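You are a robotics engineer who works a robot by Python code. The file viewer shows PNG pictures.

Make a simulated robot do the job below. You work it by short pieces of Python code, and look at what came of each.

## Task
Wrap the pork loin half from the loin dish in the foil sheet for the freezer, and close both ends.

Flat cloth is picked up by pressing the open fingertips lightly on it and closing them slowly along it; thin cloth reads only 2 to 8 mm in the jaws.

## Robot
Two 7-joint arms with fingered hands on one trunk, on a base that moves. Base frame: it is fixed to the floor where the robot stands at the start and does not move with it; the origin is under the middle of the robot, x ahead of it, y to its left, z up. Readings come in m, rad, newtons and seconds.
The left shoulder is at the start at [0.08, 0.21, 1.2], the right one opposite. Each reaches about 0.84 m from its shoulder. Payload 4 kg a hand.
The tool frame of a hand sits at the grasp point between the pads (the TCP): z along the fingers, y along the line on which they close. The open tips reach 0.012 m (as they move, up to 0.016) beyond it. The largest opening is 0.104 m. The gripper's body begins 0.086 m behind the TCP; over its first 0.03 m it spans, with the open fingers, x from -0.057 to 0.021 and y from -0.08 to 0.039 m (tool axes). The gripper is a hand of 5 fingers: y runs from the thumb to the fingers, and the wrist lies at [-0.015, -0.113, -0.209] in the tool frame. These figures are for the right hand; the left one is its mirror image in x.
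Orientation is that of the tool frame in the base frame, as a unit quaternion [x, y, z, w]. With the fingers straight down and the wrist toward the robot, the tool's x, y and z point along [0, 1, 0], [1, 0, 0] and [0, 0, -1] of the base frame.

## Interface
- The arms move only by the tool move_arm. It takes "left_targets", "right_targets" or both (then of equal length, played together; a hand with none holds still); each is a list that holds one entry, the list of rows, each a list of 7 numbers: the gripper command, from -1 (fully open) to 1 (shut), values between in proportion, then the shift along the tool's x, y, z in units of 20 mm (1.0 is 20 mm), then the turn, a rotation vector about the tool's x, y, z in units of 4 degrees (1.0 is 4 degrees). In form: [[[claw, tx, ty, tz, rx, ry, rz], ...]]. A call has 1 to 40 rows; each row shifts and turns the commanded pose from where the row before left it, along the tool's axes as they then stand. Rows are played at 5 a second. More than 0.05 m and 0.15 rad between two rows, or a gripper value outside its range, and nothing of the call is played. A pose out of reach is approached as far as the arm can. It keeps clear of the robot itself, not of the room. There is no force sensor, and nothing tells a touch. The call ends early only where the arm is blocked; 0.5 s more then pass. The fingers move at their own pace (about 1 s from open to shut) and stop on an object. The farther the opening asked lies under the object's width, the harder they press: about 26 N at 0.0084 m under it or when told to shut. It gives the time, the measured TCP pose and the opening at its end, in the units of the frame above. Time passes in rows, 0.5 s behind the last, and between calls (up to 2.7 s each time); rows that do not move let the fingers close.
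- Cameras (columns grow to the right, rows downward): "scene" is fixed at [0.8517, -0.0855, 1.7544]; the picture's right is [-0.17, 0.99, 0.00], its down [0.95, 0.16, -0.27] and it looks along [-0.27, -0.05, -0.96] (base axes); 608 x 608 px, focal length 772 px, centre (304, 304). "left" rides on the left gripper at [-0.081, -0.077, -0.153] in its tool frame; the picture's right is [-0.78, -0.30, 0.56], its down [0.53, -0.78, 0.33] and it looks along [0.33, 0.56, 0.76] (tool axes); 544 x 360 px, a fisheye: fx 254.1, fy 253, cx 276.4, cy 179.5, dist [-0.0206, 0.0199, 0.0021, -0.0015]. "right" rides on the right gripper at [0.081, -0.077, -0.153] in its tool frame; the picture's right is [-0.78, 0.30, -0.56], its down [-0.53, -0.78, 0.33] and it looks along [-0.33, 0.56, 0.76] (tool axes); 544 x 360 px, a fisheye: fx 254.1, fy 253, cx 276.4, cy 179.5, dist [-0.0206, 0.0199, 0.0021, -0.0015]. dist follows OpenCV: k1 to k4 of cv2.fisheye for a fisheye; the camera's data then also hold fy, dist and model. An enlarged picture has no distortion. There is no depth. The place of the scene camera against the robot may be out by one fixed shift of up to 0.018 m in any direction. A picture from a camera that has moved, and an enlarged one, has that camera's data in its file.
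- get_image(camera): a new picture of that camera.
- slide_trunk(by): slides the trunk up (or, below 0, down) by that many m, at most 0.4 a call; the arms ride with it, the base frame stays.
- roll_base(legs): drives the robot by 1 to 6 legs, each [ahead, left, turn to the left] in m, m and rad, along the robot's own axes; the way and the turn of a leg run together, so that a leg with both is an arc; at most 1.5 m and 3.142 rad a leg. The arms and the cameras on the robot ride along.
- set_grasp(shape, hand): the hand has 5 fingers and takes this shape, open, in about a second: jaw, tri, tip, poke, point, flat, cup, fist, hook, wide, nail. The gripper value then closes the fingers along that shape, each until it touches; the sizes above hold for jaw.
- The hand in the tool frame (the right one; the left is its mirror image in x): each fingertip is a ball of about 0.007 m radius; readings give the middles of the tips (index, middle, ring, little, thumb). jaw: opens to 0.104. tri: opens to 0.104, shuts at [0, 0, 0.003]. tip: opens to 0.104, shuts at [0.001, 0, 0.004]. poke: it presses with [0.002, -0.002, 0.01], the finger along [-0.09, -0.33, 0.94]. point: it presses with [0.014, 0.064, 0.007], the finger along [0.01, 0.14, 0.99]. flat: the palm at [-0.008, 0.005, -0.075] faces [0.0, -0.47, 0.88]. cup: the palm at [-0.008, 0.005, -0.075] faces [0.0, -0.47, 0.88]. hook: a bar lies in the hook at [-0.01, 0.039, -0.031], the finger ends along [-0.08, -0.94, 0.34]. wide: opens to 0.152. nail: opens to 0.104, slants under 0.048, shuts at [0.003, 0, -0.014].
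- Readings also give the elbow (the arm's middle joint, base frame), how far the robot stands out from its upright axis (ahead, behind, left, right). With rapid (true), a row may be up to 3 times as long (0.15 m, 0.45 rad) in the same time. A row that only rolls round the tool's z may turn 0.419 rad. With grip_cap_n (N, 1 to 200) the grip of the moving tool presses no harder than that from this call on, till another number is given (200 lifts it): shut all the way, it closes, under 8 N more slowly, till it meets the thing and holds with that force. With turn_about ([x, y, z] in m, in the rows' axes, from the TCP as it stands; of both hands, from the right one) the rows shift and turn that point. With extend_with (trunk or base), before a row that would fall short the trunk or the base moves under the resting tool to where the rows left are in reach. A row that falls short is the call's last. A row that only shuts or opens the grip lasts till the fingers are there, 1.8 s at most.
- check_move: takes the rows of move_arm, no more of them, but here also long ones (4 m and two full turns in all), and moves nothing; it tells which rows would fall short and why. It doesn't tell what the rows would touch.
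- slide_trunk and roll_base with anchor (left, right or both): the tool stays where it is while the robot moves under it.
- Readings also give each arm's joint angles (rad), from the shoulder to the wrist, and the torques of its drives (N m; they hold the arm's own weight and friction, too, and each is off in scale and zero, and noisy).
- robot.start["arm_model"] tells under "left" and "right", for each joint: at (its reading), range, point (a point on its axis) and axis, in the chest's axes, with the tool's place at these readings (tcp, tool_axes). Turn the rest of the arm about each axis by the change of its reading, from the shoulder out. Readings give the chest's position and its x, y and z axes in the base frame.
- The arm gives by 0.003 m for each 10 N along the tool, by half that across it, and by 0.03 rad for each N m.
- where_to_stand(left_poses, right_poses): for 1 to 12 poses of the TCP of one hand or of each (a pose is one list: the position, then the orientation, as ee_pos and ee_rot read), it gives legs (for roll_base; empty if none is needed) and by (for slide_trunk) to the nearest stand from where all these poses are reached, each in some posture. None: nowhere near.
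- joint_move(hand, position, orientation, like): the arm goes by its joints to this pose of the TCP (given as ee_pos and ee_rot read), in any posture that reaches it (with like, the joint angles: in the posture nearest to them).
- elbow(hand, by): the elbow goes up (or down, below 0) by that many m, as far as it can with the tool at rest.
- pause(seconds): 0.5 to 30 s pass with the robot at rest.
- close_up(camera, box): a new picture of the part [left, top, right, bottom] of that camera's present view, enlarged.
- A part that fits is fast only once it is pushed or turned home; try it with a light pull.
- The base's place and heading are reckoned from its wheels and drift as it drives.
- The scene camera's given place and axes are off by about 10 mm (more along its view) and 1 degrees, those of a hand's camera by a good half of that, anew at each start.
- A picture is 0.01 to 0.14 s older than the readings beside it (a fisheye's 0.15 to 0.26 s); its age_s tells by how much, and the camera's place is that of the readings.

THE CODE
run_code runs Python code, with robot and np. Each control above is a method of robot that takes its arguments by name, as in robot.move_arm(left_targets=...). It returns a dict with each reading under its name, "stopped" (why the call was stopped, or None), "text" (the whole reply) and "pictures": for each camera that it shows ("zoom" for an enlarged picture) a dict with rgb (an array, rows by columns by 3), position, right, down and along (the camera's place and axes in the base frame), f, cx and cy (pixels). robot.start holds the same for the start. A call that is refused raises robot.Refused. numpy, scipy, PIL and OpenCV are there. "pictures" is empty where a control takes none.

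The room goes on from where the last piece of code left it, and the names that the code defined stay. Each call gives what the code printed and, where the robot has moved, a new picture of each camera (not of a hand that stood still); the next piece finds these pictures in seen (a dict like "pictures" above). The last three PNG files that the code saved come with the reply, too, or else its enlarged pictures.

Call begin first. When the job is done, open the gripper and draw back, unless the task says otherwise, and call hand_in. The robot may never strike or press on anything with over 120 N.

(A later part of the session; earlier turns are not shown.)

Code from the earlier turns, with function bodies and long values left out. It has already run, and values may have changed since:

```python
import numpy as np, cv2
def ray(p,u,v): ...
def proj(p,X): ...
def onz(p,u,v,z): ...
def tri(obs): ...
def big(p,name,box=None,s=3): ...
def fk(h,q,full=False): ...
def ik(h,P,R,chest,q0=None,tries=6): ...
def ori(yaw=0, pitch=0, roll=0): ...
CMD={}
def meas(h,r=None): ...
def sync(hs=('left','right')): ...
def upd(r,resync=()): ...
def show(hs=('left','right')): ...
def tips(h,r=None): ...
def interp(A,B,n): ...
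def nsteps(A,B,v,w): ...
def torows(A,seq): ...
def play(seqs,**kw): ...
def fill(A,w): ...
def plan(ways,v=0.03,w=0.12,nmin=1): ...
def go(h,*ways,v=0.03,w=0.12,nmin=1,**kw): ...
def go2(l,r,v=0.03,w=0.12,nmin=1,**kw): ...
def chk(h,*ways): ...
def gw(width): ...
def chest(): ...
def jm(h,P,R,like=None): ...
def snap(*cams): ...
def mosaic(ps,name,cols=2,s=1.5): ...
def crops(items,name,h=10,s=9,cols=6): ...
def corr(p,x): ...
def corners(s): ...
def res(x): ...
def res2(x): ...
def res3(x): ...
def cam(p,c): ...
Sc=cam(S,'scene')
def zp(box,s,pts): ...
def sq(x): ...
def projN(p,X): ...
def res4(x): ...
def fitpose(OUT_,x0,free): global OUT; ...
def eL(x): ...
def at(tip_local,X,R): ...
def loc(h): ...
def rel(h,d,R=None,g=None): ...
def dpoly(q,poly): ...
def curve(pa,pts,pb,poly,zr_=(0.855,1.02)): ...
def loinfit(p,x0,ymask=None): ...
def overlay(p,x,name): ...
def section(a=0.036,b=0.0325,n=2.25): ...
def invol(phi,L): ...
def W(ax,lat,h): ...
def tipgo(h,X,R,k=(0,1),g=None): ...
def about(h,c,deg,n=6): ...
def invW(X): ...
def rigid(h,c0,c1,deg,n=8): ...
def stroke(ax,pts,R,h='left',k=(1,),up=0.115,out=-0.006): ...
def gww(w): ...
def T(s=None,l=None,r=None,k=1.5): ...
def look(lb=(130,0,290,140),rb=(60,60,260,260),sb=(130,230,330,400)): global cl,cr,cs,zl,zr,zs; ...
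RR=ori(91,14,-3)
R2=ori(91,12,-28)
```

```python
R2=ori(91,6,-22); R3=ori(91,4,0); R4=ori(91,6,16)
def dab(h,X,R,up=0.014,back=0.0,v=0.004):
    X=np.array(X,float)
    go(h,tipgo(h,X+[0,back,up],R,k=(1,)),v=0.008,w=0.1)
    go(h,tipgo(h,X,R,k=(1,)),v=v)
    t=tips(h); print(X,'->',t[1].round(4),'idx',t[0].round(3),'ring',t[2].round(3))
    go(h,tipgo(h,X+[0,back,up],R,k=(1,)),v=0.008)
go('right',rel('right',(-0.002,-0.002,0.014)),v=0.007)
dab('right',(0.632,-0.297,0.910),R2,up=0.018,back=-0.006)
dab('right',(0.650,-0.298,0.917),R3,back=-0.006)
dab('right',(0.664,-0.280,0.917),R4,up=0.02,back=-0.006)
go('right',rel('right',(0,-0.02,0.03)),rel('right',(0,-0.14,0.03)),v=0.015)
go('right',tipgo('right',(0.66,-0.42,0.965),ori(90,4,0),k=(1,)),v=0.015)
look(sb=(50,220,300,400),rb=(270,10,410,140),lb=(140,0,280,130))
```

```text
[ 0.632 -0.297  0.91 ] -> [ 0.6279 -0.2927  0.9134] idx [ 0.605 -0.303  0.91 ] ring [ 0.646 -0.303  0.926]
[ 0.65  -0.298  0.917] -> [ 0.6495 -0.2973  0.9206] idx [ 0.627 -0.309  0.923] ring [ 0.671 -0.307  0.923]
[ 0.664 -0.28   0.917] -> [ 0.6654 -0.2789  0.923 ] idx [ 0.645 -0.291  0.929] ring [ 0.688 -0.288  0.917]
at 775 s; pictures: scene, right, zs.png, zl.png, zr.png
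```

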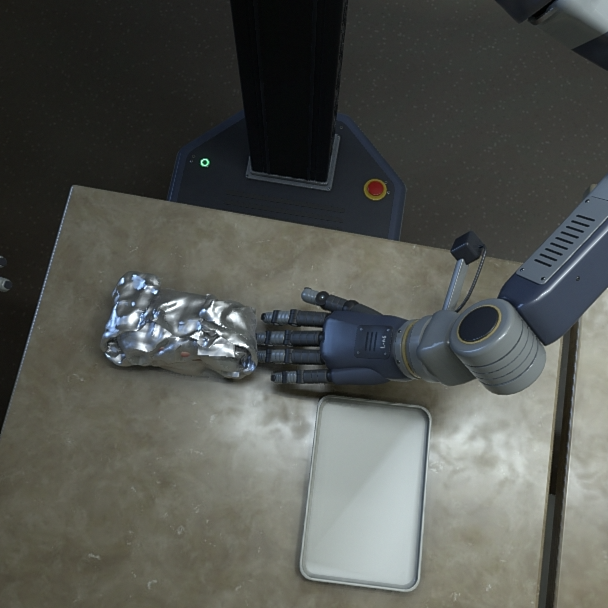

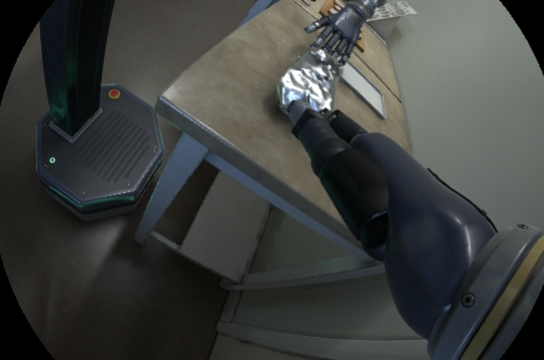

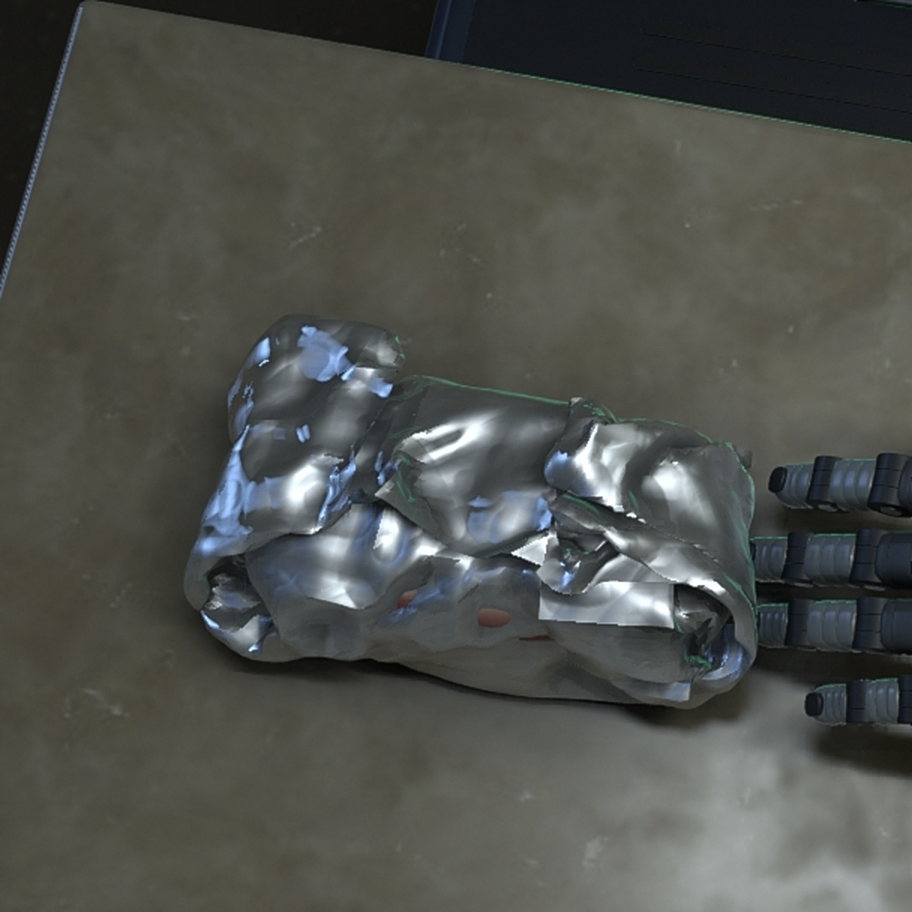

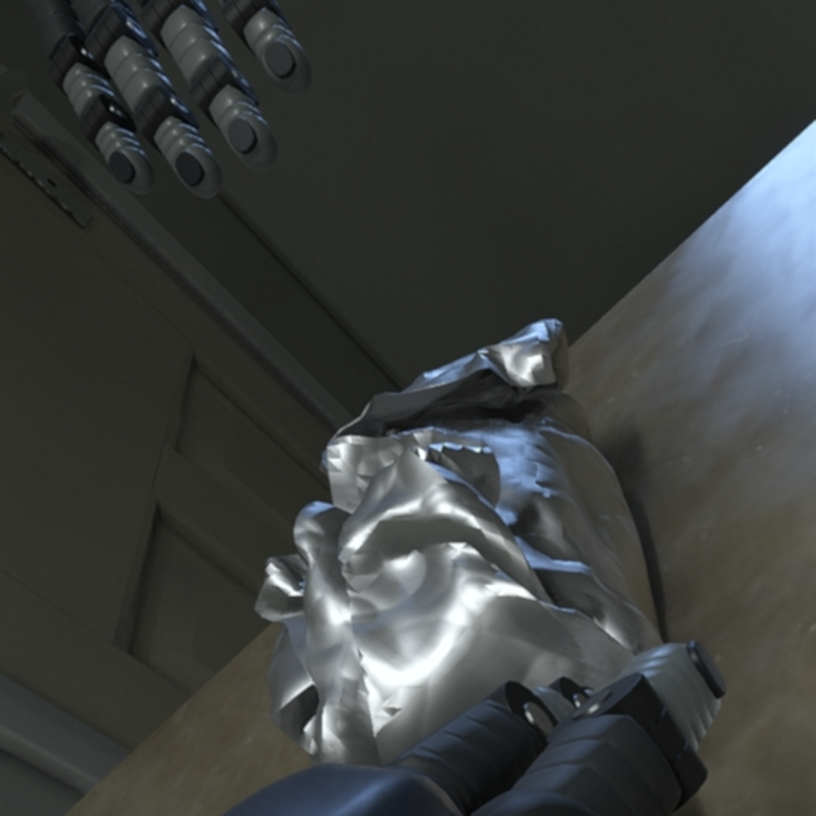

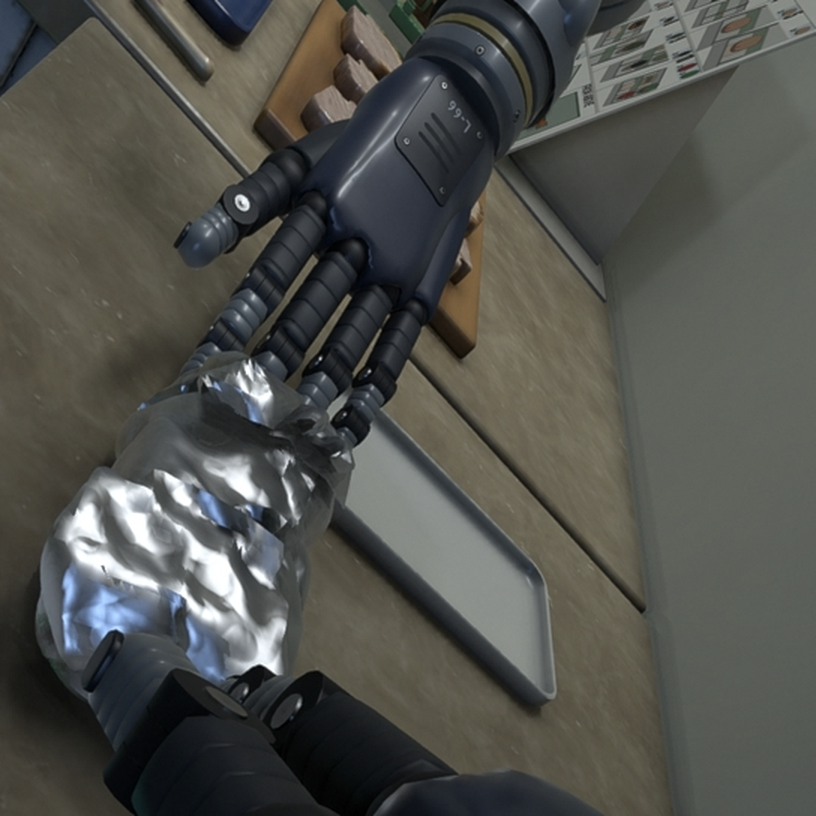

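```python
RR=ori(91,4,0)
go('right',tipgo('right',(0.655,-0.36,0.90),RR,k=(1,)),v=0.015)
go('right',tipgo('right',(0.655,-0.326,0.890),RR,k=(1,)),v=0.006)
L0=ori(-89,4,-3); L1=ori(-89,8,20); L2=ori(-89,8,-18)
go('left',rel('left',(0,0.015,0.002)),v=0.008)
go('left',tipgo('left',(0.652,-0.14,0.95),L0,k=(1,)),v=0.012)
dab('left',(0.652,-0.182,0.924),L0,up=0.02,back=0.006)
dab('left',(0.633,-0.200,0.919),L1,up=0.026,back=0.006)
dab('left',(0.668,-0.203,0.921),L2,up=0.026,back=0.004)
look(sb=(50,220,300,400),rb=(270,10,410,140),lb=(140,0,280,130))
```

```text
[ 0.652 -0.182  0.924] -> [ 0.6539 -0.1814  0.9242] idx [ 0.632 -0.177  0.936] ring [ 0.675 -0.178  0.933]
[ 0.633 -0.2    0.919] -> [ 0.6311 -0.2025  0.9276] idx [ 0.609 -0.193  0.922] ring [ 0.65  -0.192  0.936]
[ 0.668 -0.203  0.921] -> [ 0.6682 -0.2043  0.9226] idx [ 0.648 -0.193  0.933] ring [ 0.689 -0.196  0.919]
at 794 s; pictures: scene, right, left, zs.png, zl.png, zr.png
```

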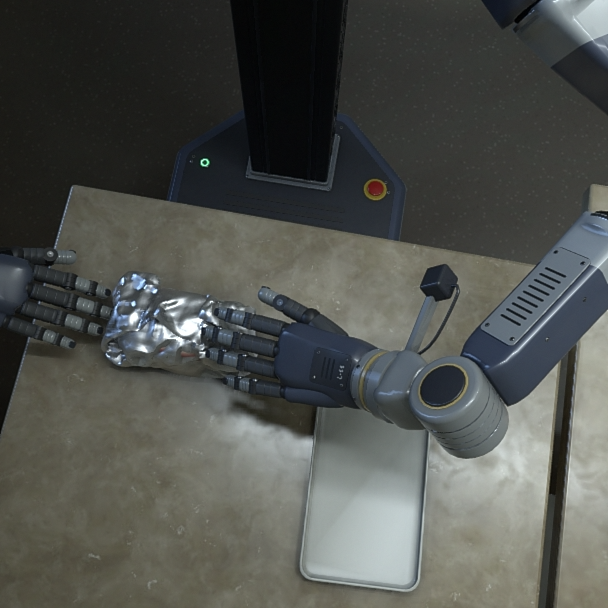

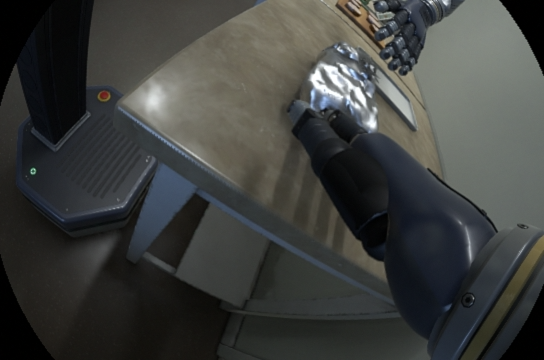

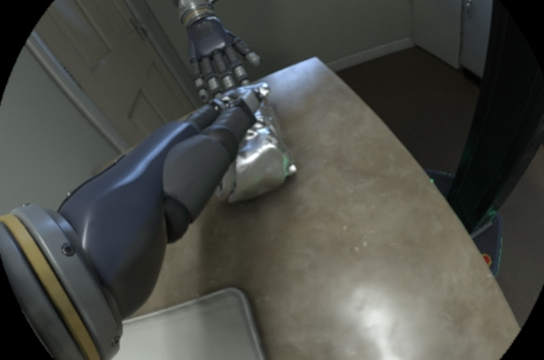

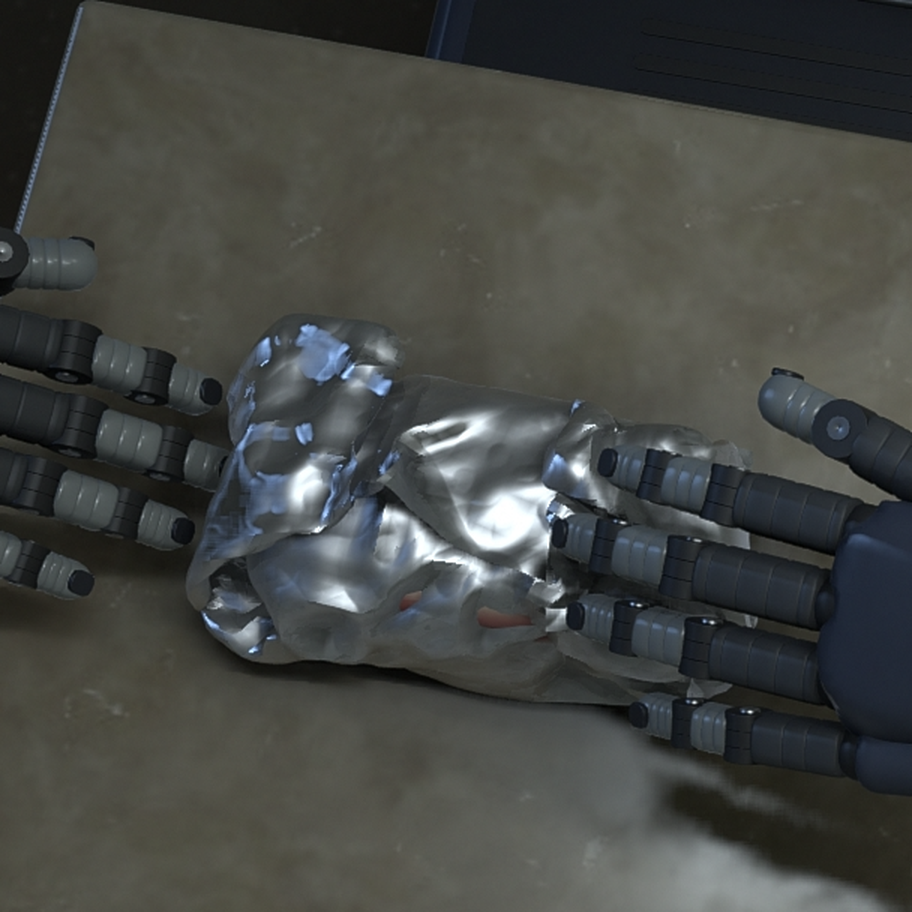

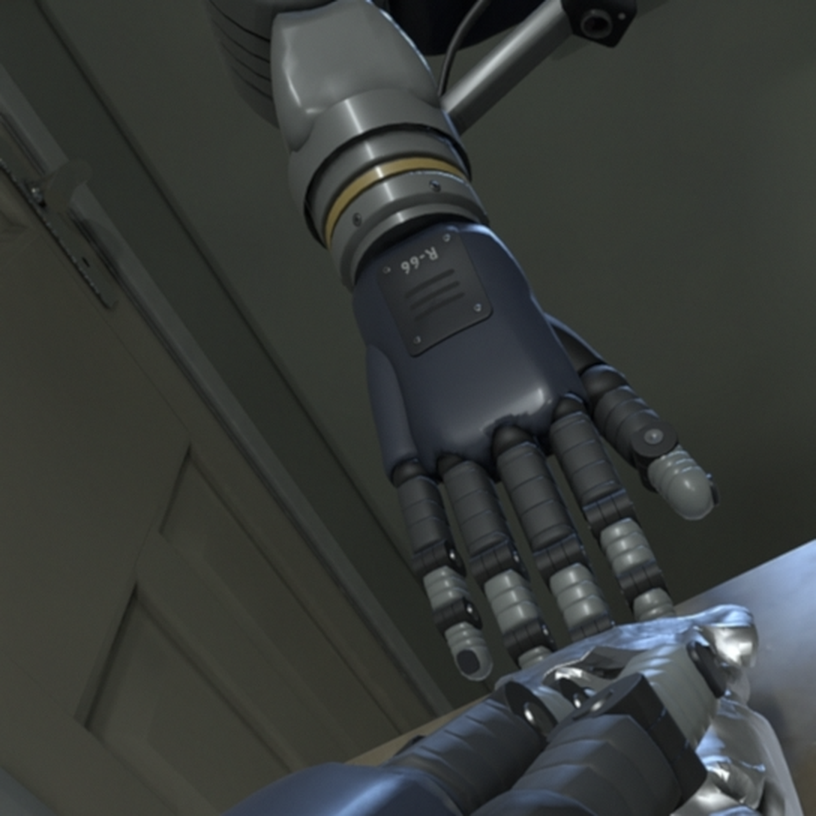

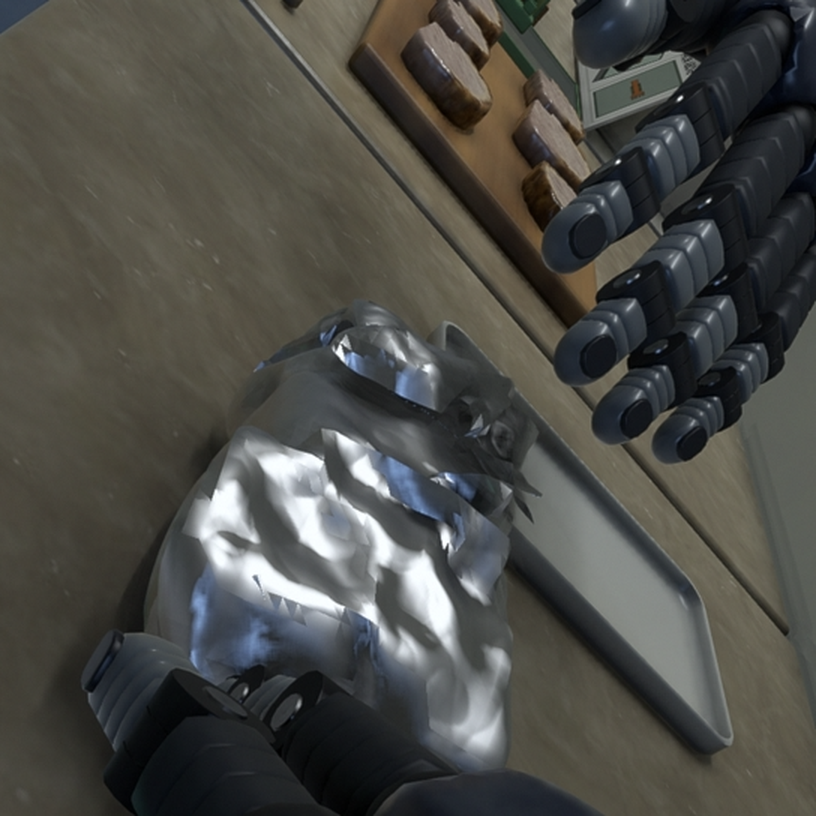

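```python
go('right',rel('right',(0,-0.02,0.003)),v=0.008)
RRi=ori(105,5,0); RLi=ori(-105,5,0)
wl=[rel('left',(0,0.02,0.03)),tipgo('left',(0.70,-0.09,0.97),ori(-95,5,0),k=(1,)),tipgo('left',(0.785,-0.15,0.925),RLi,k=(1,))]
wr=[rel('right',(0,-0.04,0.03)),tipgo('right',(0.72,-0.40,0.92),ori(95,5,0),k=(1,)),tipgo('right',(0.785,-0.31,0.89),RRi,k=(1,))]
chk('left',*wl); chk('right',*wr)
```

```text
every row is in reach
left fingertips at the last pose, as now bent (base frame): [[0.766, -0.135, 0.93], [0.785, -0.151, 0.926], [0.808, -0.148, 0.929], [0.836, -0.131, 0.939], [0.75, -0.088, 0.948]]
every row is in reach
right fingertips at the last pose, as now bent (base frame): [[0.766, -0.326, 0.894], [0.785, -0.31, 0.888], [0.809, -0.313, 0.893], [0.836, -0.33, 0.903], [0.749, -0.373, 0.912]]
at 795 s; pictures: scene, right
```

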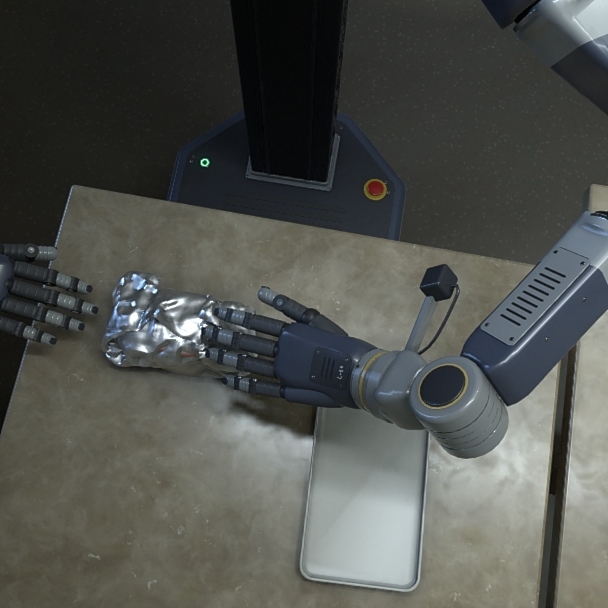

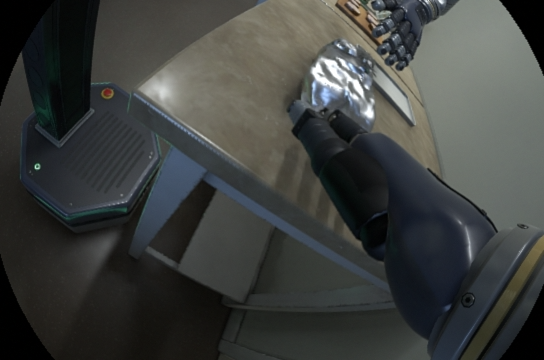

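```python
go('left',*wl,v=0.025); go('right',*wr,v=0.025); show()
def lookat(X,half=70,sh=95):
    S=snap('left','right'); b={}
    for c in ('left','right'):
        u,v=proj(cam(S[c],c),X); u=np.clip(u,half,544-half); v=np.clip(v,half,360-half); b[c]=(int(u-half),int(v-half),int(u+half),int(v+half))
    u,v=proj(Sc,X); look(lb=b['left'],rb=b['right'],sb=(int(u-sh),int(v-sh),int(u+sh),int(v+sh)))
lookat((0.655,-0.238,0.895),half=60)
```

```text
left P [ 0.8018 -0.0471  0.8961] err [1.1555 0.0815 0.1192] rot [-0.1  0.1  0.2] w 0.0 q [ 0.49  1.34 -1.5   0.71  2.1  -1.5  -1.69] elb [0.56 0.16 1.13]
right P [ 0.8012 -0.4122  0.8625] err [-0.7505  0.8564  0.7658] rot [-0.   0.1 -0.5] w 0.0958 q [ 0.52  1.23 -1.3   0.6   1.87 -1.6  -1.8 ] elb [ 0.55 -0.57  1.09]
at 802 s; pictures: scene, right, left, zs.png, zl.png, zr.png
```

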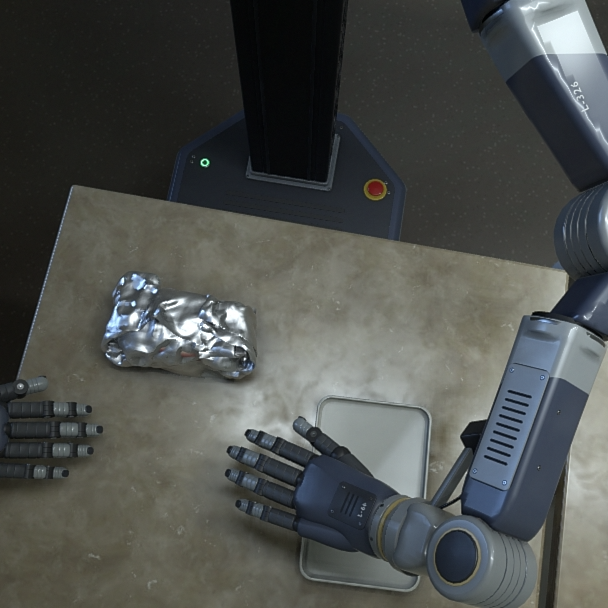

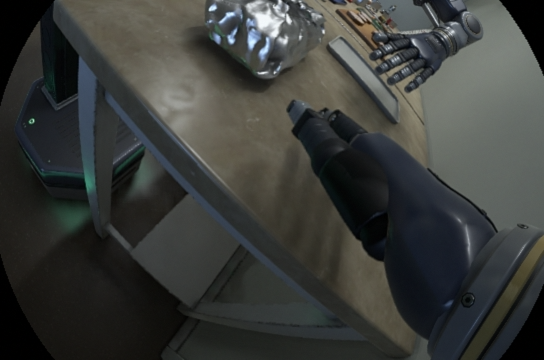

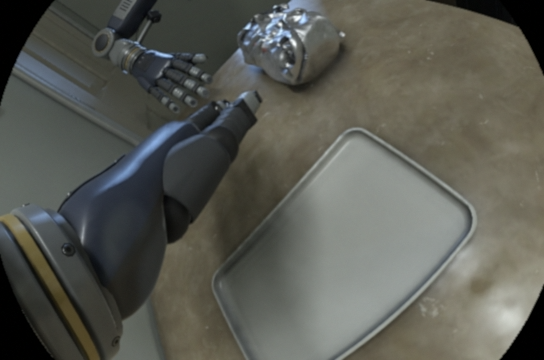

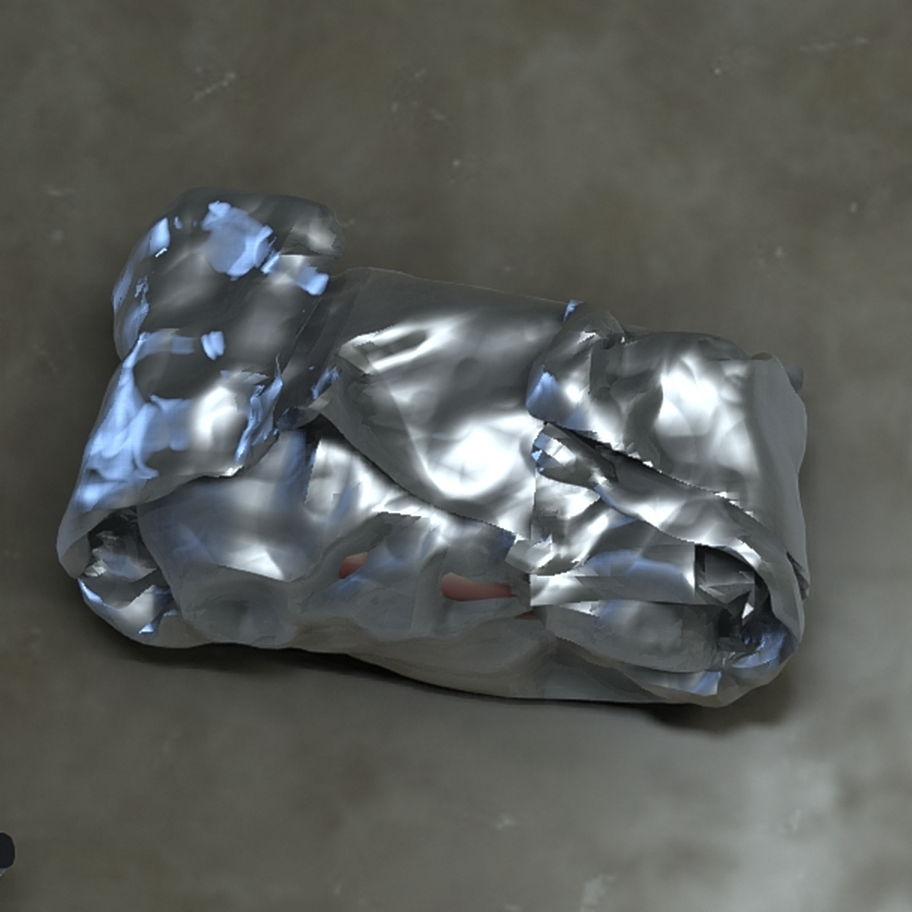

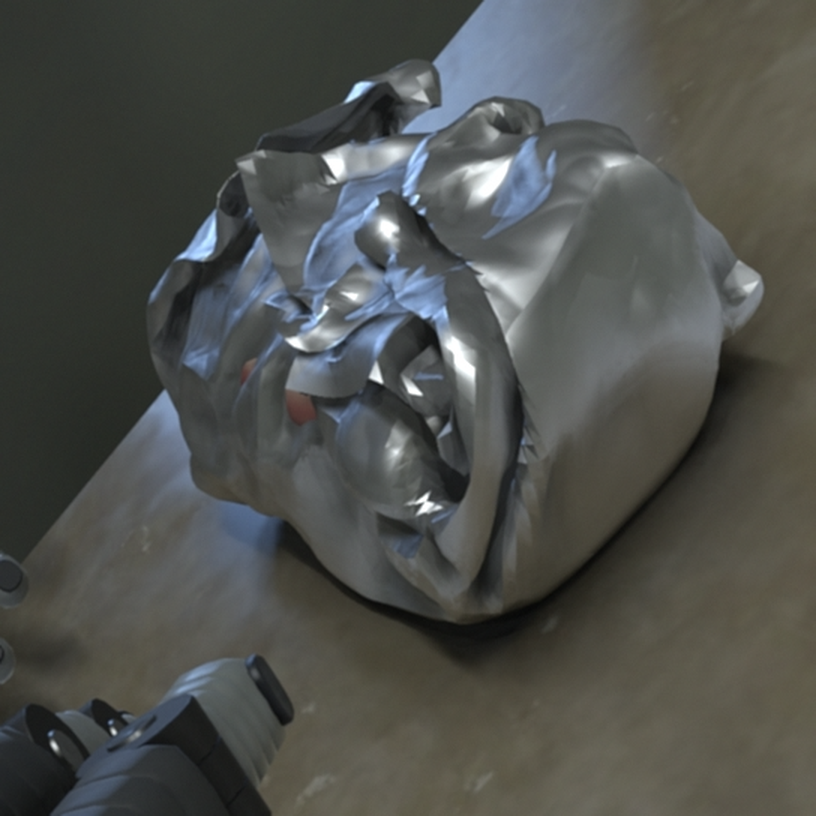

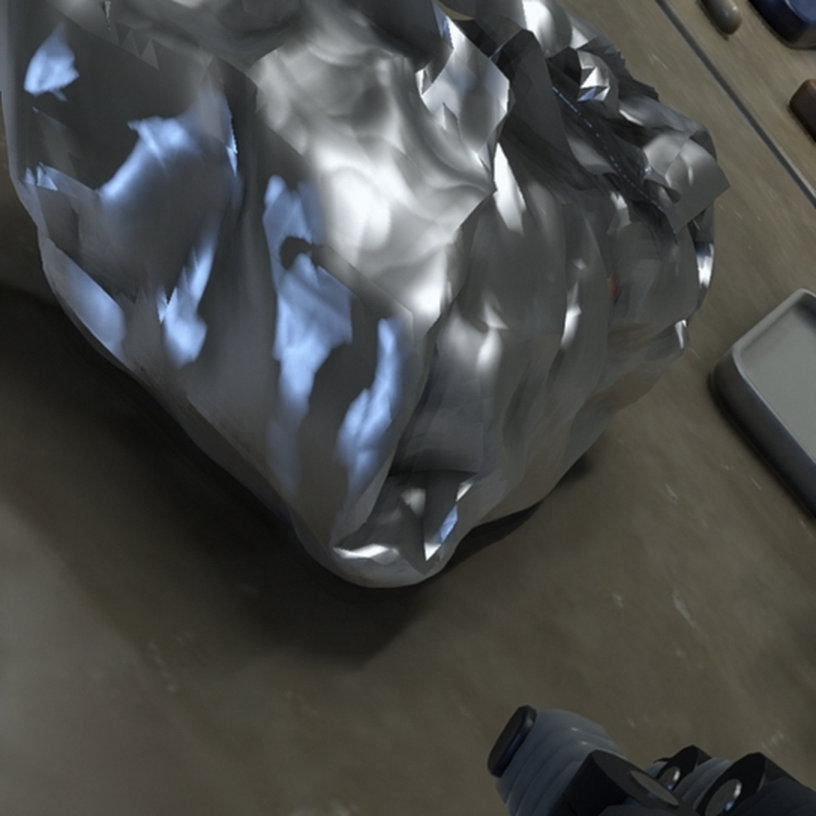

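```python
for s in [(340,352),(322,400),(325,418)]:
    print(s,T(s,(238,160)))
print('right fold far corner',T((240,470),(150,300),(410,318)))
print('wing',T((343,235),(440,100)))
print('left far corner',T((532,604),(288,388),(675,233)))
print('red',T((470,588),(300,405)))
print('seam',T((420,500),(300,305)))
```

```text
(340, 352) (array([ 0.6509, -0.2622,  0.9386]), [0.0072, 0.0072])
(322, 400) (array([ 0.6566, -0.2632,  0.9376]), [0.0014, 0.0014])
(325, 418) (array([ 0.6589, -0.2613,  0.938 ]), [0.0003, 0.0003])
right fold far corner (array([ 0.6793, -0.2911,  0.9145]), [0.0124, 0.0126, 0.0098])
wing (array([ 0.6082, -0.2733,  0.9074]), [0.0002, 0.0002])
left far corner (array([ 0.6915, -0.2088,  0.9209]), [0.0011, 0.0011, 0.0013])
red (array([ 0.6873, -0.2268,  0.9074]), [0.0003, 0.0003])
seam (array([ 0.6706, -0.2408,  0.9157]), [0.0006, 0.0006])
at 802 s; pictures: none, as the robot has not moved
```

```python
RR=ori(91,4,0); L0=ori(-89,6,-4)
go('right',tipgo('right',(0.76,-0.37,0.90),ori(100,5,0),k=(1,)),tipgo('right',(0.655,-0.37,0.895),RR,k=(1,)),v=0.02)
go('right',tipgo('right',(0.655,-0.327,0.890),RR,k=(1,)),v=0.007)
go('left',tipgo('left',(0.76,-0.16,0.98),ori(-98,5,0),k=(1,)),tipgo('left',(0.657,-0.23,0.975),L0,k=(1,)),v=0.02)
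go('left',tipgo('left',(0.656,-0.240,0.943),L0,k=(1,)),tipgo('left',(0.657,-0.259,0.934),L0,k=(1,)),tipgo('left',(0.658,-0.264,0.920),L0,k=(1,)),v=0.005)
show(); print(tips('left')[:3])
lookat((0.655,-0.245,0.905),half=65)
```

```text
left P [ 0.6429 -0.1602  0.8914] err [-0.4454  1.1093  1.3727] rot [-0.  -0.   0.1] w 0.0 q [ 0.79  1.29 -1.73  1.67  1.88 -0.92 -0.86] elb [0.5  0.22 1.12]
right P [ 0.6458 -0.4311  0.8628] err [-0.7238  0.4733 -0.7523] rot [-0.1  0.4 -0.3] w 0.0958 q [ 1.23  1.   -1.49  1.56  1.69 -1.44 -1.31] elb [ 0.38 -0.66  1.04]
[[ 0.635  -0.2539  0.927 ]
 [ 0.6565 -0.2646  0.9232]
 [ 0.6778 -0.2551  0.9239]]
at 814 s; pictures: scene, right, left, zs.png, zl.png, zr.png
```

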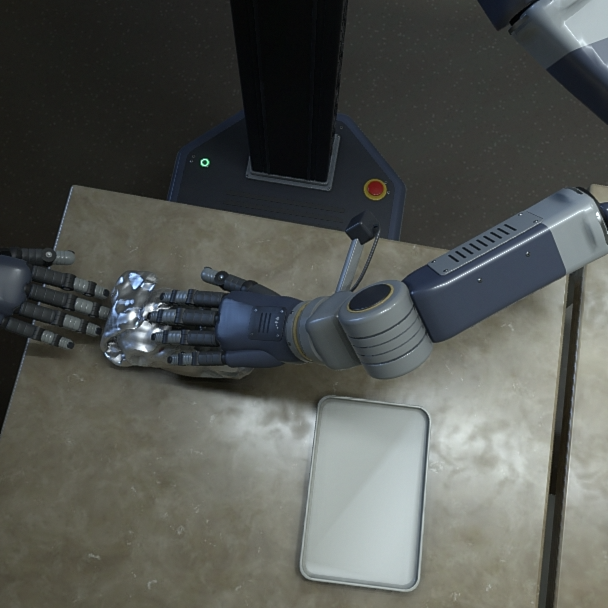

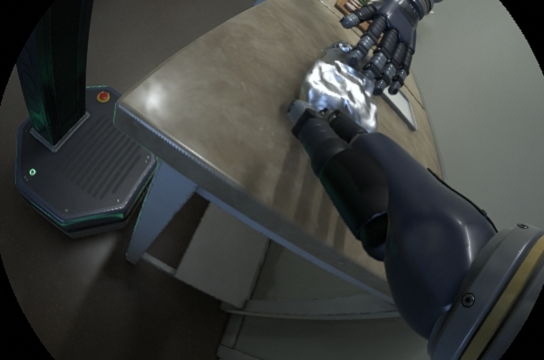

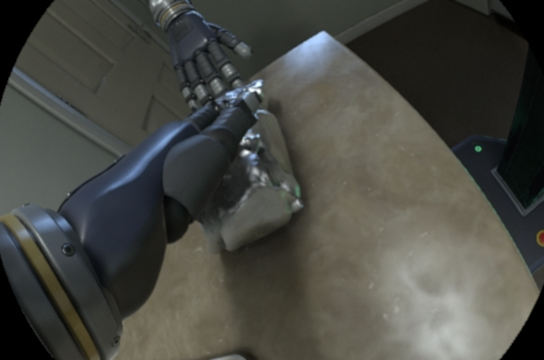

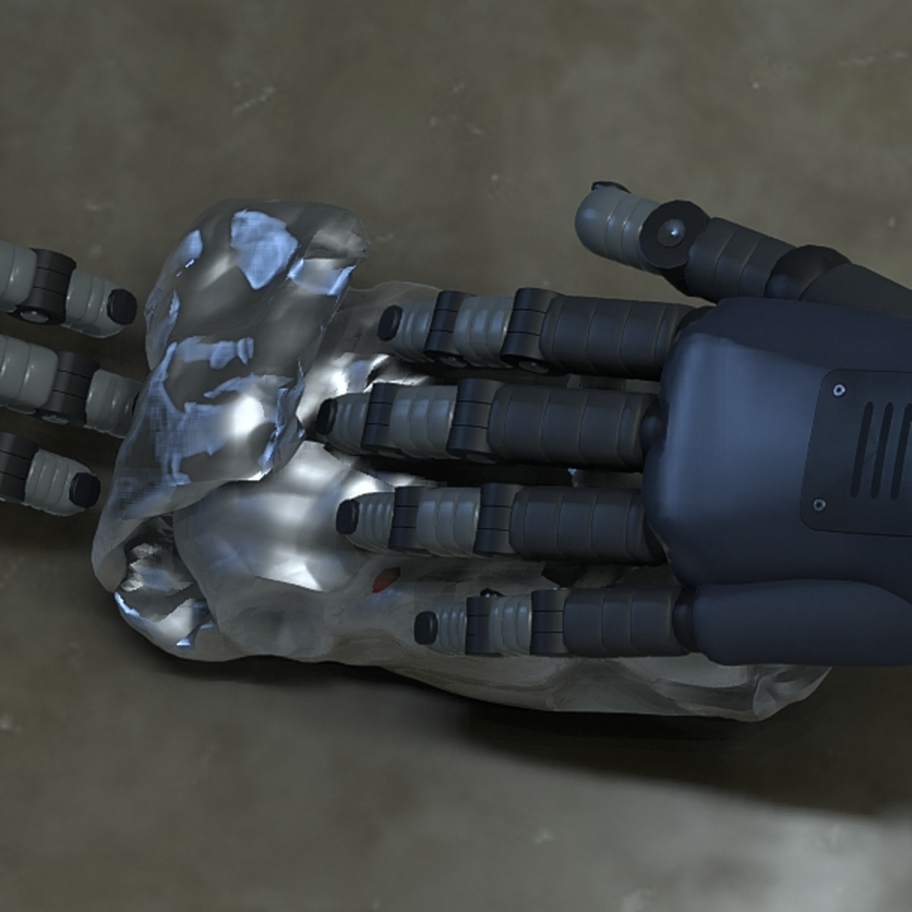

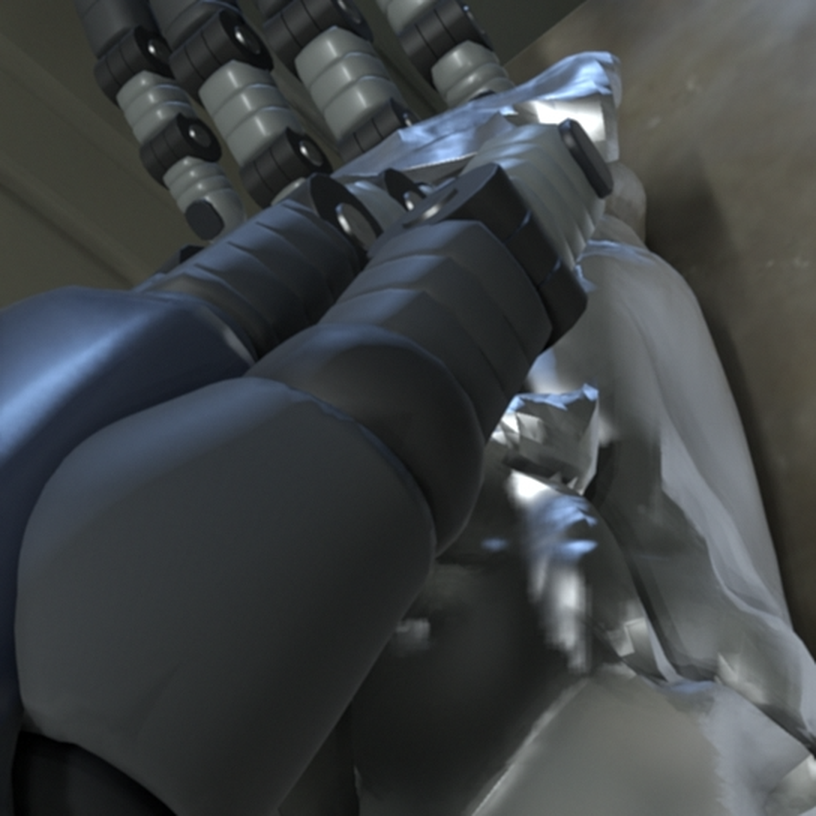

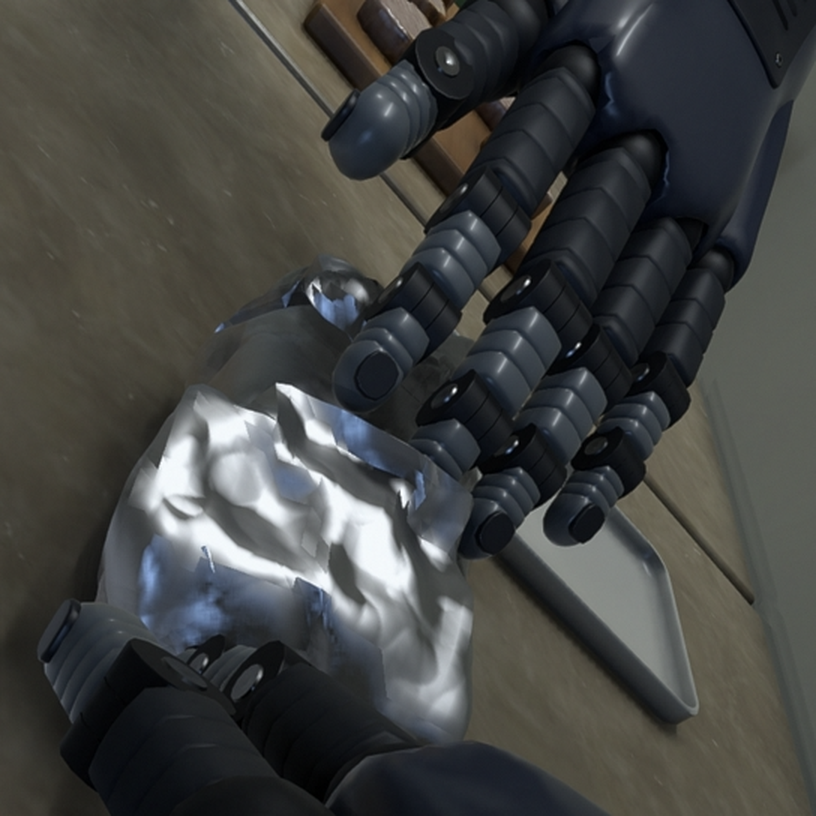

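```python
R2=ori(91,8,-33)
go('right',rel('right',(0,-0.025,0.004)),v=0.008)
ways=[tipgo('right',(0.61,-0.345,0.935),R2,k=(1,)),tipgo('right',(0.604,-0.284,0.932),R2,k=(1,))]
go('right',*ways,v=0.012,w=0.1)
go('right',tipgo('right',(0.606,-0.284,0.912),R2,k=(1,)),tipgo('right',(0.613,-0.284,0.899),R2,k=(1,)),v=0.004)
show(); print(tips('right'))
lookat((0.64,-0.27,0.905),half=65)
```

```text
left P [ 0.6427 -0.1621  0.8913] err [-0.6454 -0.7907  1.2727] rot [-0.5 -0.   0.3] w 0.0 q [ 0.79  1.28 -1.74  1.66  1.88 -0.92 -0.87] elb [0.5  0.22 1.12]
right P [ 0.6152 -0.3857  0.863 ] err [-0.5298  0.2185  0.9435] rot [-0.2  0.2  0.1] w 0.0958 q [ 1.7   1.09 -2.06  2.02  1.65 -0.65 -1.67] elb [ 0.26 -0.68  1.07]
[[ 0.591  -0.2927  0.8903]
 [ 0.6124 -0.2837  0.8996]
 [ 0.6288 -0.2939  0.9141]
 [ 0.6402 -0.3197  0.9334]
 [ 0.5543 -0.3339  0.8882]]
at 826 s; pictures: scene, right, zs.png, zl.png, zr.png
```

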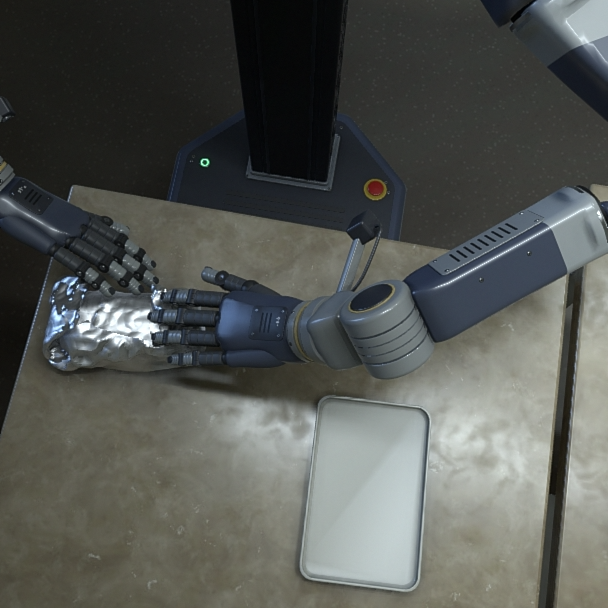

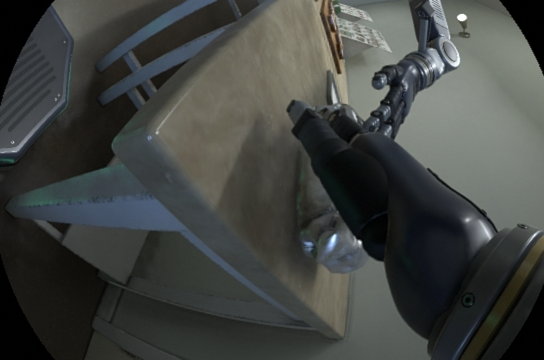

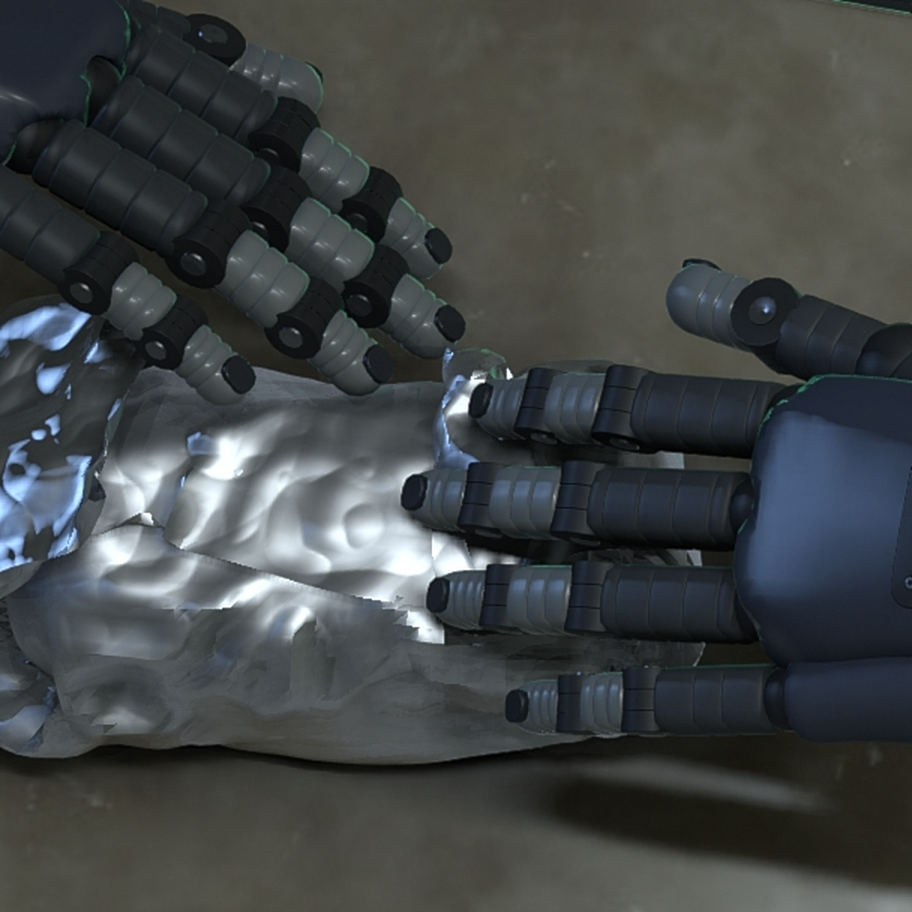

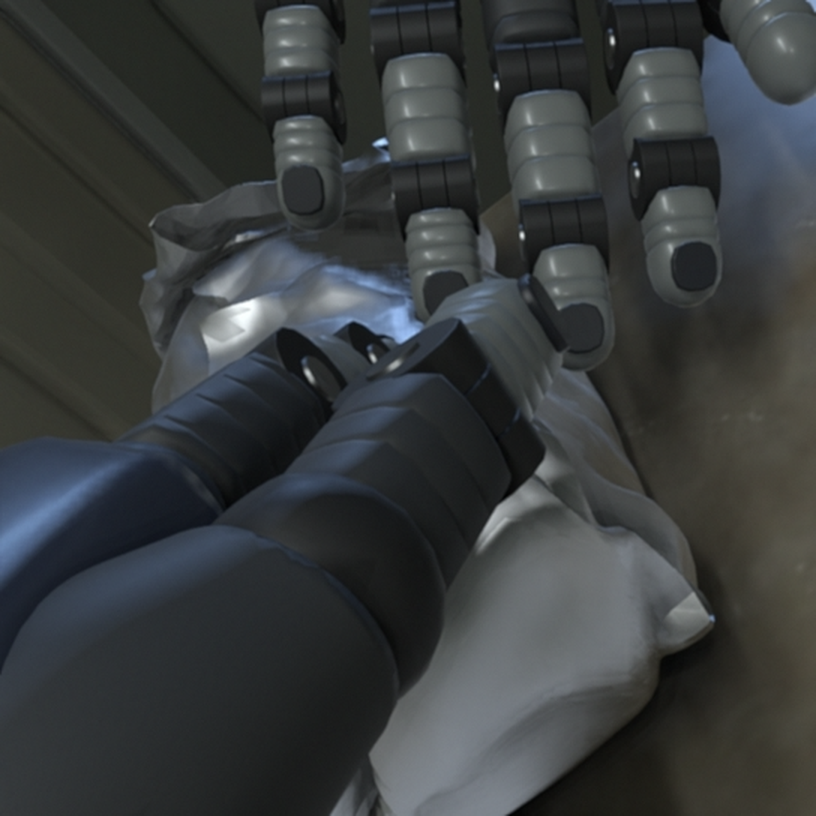

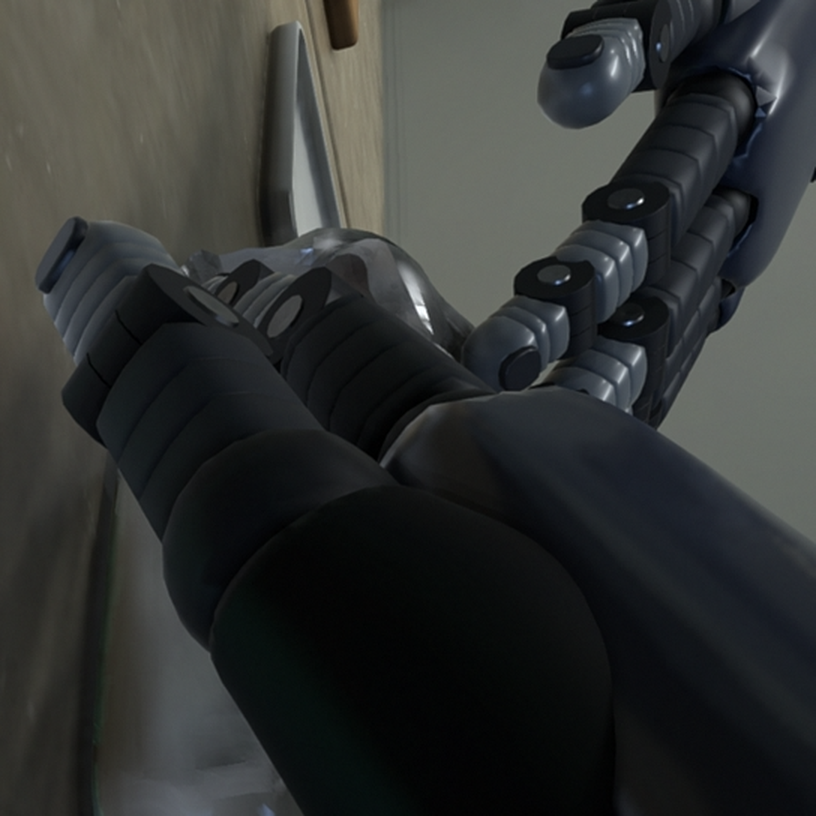

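```python
go2([rel('left',(0,0.0,0.02)),rel('left',(0,0.02,0.05))],[rel('right',(-0.012,0,0.012)),rel('right',(-0.03,0,0.06))],v=0.02)
go2([rel('left',(0,0.15,0.0))],[tipgo('right',(0.64,-0.47,0.97),ori(91,4,0),k=(1,))],v=0.025)
show()
lookat((0.655,-0.30,0.895),half=65,sh=100)
```

```text
left P [0.6443 0.0079 0.9408] err [ 0.9546 -0.7907  0.7727] rot [-0.  -0.2  0.1] w 0.0 q [ 1.19  1.37 -1.61  1.6   2.09 -1.31 -1.23] elb [0.4  0.28 1.14]
right P [ 0.6294 -0.5733  0.944 ] err [-1.0254  1.3783  0.6541] rot [-0.3  0.2 -0.3] w 0.0958 q [ 1.4   1.51 -1.69  1.37  2.25 -1.49 -1.68] elb [ 0.35 -0.72  1.19]
at 831 s; pictures: scene, right, left, zs.png, zl.png, zr.png
```

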